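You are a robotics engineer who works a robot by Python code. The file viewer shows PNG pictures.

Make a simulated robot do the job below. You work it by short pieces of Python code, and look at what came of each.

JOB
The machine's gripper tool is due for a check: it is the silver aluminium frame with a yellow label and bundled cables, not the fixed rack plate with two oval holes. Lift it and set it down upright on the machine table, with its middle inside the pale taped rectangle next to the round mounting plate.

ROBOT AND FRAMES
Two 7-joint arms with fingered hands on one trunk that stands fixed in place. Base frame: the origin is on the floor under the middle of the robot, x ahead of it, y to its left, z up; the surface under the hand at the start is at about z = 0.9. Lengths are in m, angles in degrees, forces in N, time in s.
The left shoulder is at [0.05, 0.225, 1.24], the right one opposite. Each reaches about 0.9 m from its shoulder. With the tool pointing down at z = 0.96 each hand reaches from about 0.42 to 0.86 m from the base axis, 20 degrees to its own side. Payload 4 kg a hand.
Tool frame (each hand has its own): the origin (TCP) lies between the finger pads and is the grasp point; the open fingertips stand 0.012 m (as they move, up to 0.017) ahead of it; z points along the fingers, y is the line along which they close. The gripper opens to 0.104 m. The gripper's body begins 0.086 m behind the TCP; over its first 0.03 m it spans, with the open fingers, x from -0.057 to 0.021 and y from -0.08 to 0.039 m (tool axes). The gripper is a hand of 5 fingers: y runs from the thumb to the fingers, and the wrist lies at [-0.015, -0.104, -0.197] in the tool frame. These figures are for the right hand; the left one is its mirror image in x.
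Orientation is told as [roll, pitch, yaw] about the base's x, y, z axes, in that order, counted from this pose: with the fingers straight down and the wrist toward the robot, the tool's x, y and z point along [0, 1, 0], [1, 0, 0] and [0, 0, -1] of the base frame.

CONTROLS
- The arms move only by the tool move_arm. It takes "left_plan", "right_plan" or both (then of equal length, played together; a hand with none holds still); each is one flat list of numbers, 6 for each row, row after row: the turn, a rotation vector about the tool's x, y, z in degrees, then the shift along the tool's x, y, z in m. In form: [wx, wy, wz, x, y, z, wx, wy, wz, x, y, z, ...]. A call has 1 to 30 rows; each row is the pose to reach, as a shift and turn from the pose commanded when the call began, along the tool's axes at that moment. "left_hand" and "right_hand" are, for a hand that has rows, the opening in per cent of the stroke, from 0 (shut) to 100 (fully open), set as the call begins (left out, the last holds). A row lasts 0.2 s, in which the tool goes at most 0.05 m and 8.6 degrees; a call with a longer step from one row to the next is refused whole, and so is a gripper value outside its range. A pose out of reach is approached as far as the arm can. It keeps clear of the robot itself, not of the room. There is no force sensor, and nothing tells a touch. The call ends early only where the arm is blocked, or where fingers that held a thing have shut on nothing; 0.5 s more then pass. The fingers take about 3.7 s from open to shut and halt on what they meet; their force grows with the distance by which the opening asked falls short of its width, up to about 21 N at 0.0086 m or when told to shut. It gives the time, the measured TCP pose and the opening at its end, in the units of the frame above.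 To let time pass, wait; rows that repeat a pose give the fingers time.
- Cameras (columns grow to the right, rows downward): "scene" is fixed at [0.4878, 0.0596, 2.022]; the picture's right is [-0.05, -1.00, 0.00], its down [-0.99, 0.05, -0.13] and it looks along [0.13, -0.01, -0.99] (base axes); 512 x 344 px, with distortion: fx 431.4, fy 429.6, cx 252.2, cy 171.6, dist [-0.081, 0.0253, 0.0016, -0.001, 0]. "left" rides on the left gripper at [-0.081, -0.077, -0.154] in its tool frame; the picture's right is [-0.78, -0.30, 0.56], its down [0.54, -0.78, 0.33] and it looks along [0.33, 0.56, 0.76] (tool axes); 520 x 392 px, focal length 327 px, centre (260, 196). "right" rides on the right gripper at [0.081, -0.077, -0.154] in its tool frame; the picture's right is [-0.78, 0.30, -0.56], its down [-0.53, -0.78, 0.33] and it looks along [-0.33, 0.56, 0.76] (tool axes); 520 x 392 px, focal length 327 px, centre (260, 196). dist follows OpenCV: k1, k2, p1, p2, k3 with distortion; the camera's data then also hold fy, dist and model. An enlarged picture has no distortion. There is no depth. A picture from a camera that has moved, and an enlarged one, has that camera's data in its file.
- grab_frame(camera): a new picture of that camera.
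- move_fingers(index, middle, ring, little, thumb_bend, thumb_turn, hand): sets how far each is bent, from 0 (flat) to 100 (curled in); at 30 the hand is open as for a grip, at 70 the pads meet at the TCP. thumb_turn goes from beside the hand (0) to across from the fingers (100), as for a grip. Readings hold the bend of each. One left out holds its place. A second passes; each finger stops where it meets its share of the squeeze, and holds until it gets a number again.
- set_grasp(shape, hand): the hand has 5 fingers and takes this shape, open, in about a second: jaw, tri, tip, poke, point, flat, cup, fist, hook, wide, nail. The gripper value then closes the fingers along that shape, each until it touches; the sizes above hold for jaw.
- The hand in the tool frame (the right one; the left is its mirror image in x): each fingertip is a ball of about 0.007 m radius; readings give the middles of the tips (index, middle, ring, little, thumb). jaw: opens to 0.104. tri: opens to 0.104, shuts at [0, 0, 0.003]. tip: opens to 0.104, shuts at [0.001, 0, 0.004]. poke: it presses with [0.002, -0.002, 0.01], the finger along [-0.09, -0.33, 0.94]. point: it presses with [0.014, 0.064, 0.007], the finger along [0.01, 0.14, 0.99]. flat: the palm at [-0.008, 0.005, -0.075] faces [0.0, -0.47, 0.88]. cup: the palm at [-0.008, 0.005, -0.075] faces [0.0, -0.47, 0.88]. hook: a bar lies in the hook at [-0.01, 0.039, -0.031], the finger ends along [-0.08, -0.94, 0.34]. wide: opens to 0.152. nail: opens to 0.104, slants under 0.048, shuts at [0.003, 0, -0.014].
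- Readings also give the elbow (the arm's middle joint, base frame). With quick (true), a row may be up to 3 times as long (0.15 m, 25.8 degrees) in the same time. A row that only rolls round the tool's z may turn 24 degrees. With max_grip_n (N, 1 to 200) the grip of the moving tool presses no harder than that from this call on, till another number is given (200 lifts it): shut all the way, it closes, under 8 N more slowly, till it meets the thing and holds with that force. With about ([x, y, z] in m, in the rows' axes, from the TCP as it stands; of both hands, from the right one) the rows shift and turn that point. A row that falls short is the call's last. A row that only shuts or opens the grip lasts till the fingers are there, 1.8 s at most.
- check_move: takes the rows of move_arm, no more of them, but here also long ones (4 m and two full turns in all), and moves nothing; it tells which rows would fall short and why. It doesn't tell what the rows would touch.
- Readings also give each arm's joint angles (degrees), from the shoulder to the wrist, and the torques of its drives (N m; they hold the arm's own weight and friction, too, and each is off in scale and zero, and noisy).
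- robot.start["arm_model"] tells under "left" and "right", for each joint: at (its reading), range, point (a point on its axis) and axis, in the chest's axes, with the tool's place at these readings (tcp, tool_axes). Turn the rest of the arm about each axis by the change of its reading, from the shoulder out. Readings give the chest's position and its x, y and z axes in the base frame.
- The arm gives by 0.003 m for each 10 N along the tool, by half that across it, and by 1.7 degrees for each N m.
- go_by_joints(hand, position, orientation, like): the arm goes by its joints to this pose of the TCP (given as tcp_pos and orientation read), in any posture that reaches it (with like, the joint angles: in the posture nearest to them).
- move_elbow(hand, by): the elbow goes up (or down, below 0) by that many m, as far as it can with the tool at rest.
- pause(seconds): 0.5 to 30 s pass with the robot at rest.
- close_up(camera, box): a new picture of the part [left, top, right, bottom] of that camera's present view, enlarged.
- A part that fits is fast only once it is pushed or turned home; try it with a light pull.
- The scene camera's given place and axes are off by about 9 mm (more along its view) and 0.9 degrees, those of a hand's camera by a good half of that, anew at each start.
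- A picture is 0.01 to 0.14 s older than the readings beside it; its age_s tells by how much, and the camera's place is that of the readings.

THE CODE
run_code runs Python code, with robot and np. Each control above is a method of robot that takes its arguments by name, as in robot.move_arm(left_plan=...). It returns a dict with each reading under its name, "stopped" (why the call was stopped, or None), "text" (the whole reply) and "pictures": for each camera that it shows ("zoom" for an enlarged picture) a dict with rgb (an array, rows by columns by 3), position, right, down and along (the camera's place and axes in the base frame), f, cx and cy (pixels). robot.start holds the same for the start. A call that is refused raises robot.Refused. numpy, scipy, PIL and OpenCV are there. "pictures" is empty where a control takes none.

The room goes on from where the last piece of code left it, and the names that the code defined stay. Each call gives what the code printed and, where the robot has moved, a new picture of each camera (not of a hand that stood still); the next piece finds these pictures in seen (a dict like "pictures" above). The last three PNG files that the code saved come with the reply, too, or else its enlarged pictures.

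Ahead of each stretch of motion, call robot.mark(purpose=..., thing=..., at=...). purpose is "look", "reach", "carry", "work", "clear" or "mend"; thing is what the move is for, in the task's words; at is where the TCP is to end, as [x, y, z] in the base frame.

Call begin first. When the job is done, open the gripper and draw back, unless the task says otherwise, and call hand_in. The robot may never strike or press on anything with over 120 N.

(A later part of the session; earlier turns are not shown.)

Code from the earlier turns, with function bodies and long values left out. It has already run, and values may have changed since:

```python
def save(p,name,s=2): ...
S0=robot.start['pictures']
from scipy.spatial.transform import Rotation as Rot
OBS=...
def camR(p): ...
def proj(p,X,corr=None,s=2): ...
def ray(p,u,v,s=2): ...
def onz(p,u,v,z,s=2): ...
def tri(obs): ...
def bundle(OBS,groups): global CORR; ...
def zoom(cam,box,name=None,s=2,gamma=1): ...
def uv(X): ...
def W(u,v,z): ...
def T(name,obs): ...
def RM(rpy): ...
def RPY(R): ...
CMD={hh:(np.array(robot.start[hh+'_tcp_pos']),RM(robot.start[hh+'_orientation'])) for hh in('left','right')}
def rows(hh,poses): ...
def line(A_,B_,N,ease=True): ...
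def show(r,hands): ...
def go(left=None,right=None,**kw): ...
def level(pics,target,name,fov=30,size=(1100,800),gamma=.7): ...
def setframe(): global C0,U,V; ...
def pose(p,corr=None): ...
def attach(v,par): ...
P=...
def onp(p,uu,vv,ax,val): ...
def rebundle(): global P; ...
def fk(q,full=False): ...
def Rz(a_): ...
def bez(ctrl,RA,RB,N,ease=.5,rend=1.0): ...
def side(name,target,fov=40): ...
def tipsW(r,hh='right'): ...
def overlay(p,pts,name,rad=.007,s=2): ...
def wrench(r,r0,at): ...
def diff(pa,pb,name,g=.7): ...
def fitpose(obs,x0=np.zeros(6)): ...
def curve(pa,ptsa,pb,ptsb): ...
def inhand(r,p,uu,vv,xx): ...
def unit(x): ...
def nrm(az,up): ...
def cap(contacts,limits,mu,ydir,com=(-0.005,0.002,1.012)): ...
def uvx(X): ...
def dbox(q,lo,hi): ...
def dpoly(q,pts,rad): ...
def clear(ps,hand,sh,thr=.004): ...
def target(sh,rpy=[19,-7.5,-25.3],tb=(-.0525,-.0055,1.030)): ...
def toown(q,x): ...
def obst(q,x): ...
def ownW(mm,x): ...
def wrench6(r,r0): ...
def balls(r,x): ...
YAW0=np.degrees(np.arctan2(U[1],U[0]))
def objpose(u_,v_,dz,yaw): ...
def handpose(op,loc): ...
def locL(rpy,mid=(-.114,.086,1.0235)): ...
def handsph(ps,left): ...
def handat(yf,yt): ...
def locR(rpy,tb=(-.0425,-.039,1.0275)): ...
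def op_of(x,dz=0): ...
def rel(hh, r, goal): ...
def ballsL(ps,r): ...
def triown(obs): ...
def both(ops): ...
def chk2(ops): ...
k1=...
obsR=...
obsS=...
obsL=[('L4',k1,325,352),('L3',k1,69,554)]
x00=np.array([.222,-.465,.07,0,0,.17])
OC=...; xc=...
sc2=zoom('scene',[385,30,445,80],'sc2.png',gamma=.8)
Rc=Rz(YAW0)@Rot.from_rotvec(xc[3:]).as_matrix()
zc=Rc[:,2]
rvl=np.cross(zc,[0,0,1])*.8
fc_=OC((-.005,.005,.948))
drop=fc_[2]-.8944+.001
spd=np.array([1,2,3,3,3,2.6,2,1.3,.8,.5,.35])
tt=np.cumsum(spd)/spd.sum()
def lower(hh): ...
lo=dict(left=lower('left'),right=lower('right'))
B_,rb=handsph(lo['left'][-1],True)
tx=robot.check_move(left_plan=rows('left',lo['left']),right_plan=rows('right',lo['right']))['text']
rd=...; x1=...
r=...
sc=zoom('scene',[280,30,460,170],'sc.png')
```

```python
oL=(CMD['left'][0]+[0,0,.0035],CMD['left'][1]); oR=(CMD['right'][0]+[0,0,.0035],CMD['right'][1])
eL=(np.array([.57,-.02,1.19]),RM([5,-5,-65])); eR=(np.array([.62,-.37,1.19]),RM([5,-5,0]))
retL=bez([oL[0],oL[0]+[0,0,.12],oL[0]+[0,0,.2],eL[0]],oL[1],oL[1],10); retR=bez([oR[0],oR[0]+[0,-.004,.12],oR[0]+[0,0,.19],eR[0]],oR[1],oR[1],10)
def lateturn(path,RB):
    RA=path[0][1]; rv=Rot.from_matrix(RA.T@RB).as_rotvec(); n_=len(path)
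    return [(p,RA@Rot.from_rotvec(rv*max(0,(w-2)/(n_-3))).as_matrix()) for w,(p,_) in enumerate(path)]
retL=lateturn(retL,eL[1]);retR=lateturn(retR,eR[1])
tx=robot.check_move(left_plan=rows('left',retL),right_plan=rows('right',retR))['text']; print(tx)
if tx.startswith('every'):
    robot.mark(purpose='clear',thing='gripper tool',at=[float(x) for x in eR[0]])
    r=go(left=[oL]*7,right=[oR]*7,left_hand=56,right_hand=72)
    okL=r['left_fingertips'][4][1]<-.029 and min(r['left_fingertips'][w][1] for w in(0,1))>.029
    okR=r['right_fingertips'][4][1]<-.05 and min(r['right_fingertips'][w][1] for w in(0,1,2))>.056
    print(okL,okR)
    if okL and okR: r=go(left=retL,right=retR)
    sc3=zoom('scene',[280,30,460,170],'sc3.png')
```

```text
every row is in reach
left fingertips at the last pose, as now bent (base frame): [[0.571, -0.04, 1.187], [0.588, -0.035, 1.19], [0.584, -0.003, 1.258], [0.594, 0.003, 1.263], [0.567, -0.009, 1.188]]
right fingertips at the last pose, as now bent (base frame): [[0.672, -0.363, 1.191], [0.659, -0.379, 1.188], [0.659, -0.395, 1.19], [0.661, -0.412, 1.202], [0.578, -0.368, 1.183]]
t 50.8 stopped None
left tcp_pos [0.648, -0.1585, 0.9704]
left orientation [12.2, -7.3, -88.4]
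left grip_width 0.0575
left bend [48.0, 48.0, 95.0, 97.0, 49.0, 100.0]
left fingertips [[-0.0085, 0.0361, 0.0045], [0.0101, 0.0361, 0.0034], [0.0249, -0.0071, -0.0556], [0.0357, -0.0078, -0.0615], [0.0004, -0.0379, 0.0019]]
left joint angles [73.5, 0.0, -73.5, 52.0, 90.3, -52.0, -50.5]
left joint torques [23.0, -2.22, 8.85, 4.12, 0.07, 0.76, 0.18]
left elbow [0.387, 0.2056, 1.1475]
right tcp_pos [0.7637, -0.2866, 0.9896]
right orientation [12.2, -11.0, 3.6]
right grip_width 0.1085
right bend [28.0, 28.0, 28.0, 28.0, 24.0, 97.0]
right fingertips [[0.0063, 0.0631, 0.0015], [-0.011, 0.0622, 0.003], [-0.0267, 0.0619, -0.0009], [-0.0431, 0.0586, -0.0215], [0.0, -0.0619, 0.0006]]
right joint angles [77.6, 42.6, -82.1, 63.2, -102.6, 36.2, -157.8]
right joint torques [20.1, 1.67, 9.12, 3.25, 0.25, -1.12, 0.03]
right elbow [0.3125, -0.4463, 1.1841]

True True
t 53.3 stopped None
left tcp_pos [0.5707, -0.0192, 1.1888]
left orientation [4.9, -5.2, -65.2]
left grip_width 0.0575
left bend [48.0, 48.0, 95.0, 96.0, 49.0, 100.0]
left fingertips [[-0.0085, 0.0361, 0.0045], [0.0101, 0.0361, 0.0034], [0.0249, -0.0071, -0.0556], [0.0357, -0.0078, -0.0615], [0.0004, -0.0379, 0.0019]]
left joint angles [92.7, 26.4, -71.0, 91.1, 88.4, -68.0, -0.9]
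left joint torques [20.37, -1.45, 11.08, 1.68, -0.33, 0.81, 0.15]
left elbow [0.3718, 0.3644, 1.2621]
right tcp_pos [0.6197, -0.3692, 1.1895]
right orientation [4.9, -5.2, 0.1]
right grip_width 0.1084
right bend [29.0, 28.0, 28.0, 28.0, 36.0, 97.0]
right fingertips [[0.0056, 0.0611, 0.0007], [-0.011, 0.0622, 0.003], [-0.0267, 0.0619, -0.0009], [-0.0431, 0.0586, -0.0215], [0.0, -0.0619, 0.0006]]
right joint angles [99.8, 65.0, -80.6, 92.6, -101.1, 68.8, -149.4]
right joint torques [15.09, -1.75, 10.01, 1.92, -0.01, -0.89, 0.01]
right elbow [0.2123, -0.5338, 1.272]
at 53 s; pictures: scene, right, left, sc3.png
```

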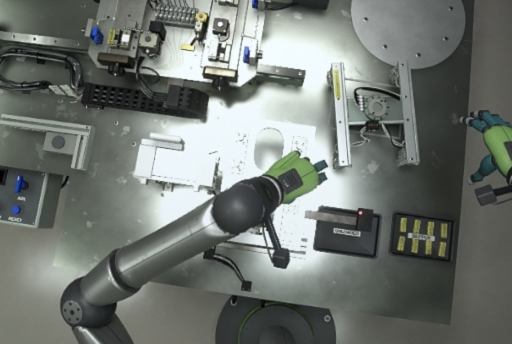

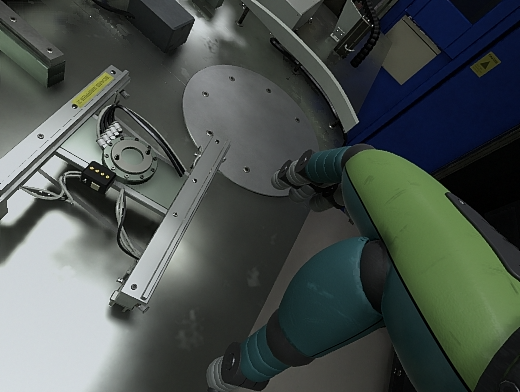

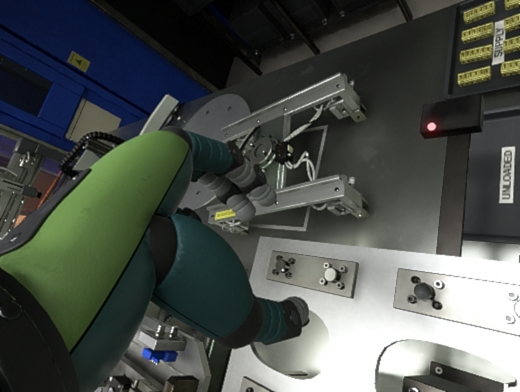

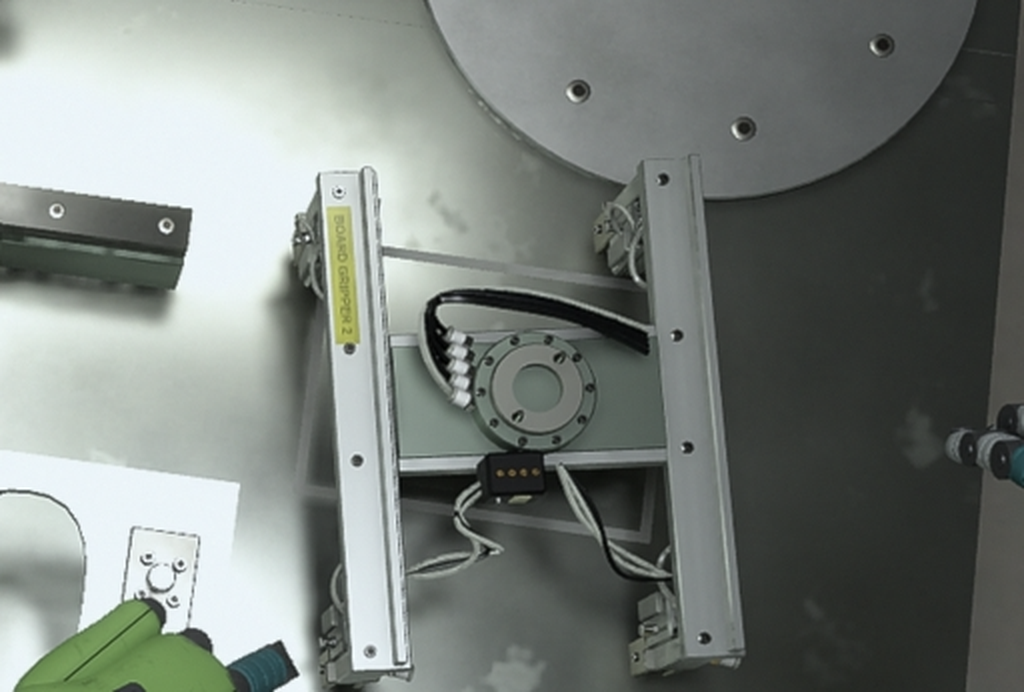

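```python
sr=dict(seen['right']);sr['cam']='right'
ob=[('L1',sc3,338,191),('L2',sc3,349,348),('L3',sc3,357,460),('L4',sc3,370,651),('R1',sc3,663,179),('R2',sc3,677,335),('R3',sc3,687,447),('R4',sc3,704,638),('R4',sr,268,574),('L3',sr,82,272),('R3',sr,350,429)]
xf,OF=fitpose(ob,np.array([.222,-.465,-.05,0,0,.17]))
print('middle',uv(OF((-.006,0,1.0))),OF((-.006,0,1.0)),'tape',[uv(P['T%d'%q])[:2].tolist() for q in(1,2,3,4)])
q=uv(OF((.124,-.09,.948))); print('foot to plate',np.hypot(q[0]-.5367,q[1]+.5506)-.164,q)
now=robot.grab_frame(camera='scene')['pictures']['scene']; diff(S0['scene'],now,'d1.png',1)
```

```text
shift [ 0.2202 -0.4645 -0.0533] rot [ 0.1   0.76 10.5 ] res 2.1
middle [ 0.2138 -0.4656  0.9468] [ 0.75805681 -0.24810981  0.94677298] tape [[0.3248, -0.3619], [0.3251, -0.5618], [0.1751, -0.5617], [0.1753, -0.3624]]
foot to plate 0.01654486976926256 [ 0.3573 -0.5303  0.8928]
at 53 s; pictures: d1.png
```

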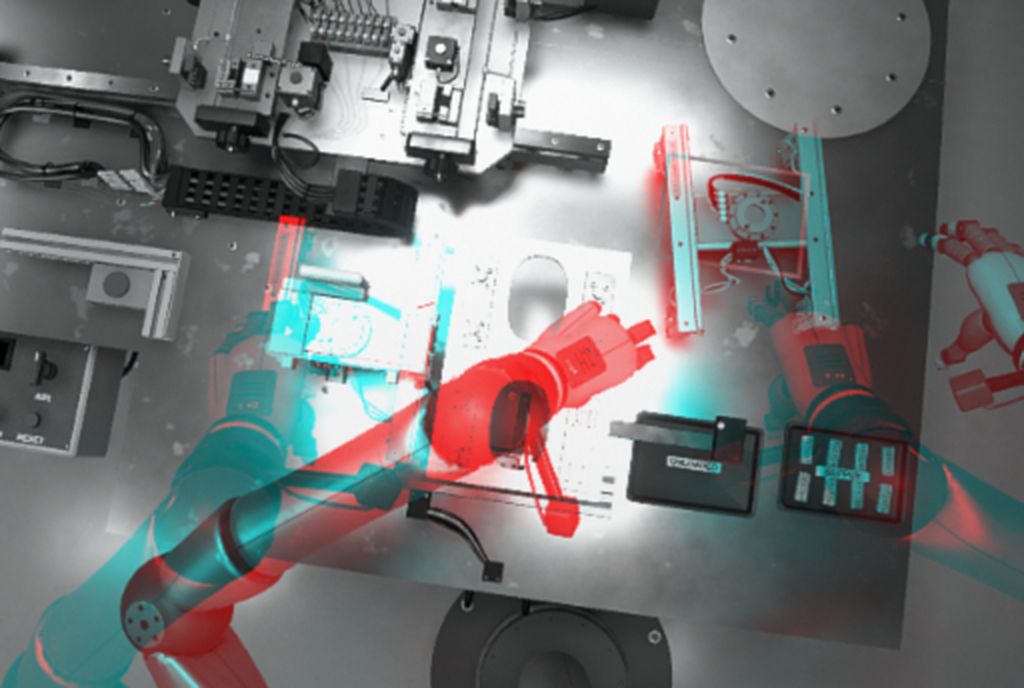

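Request:
hand_in()

```text
Handed in.
```

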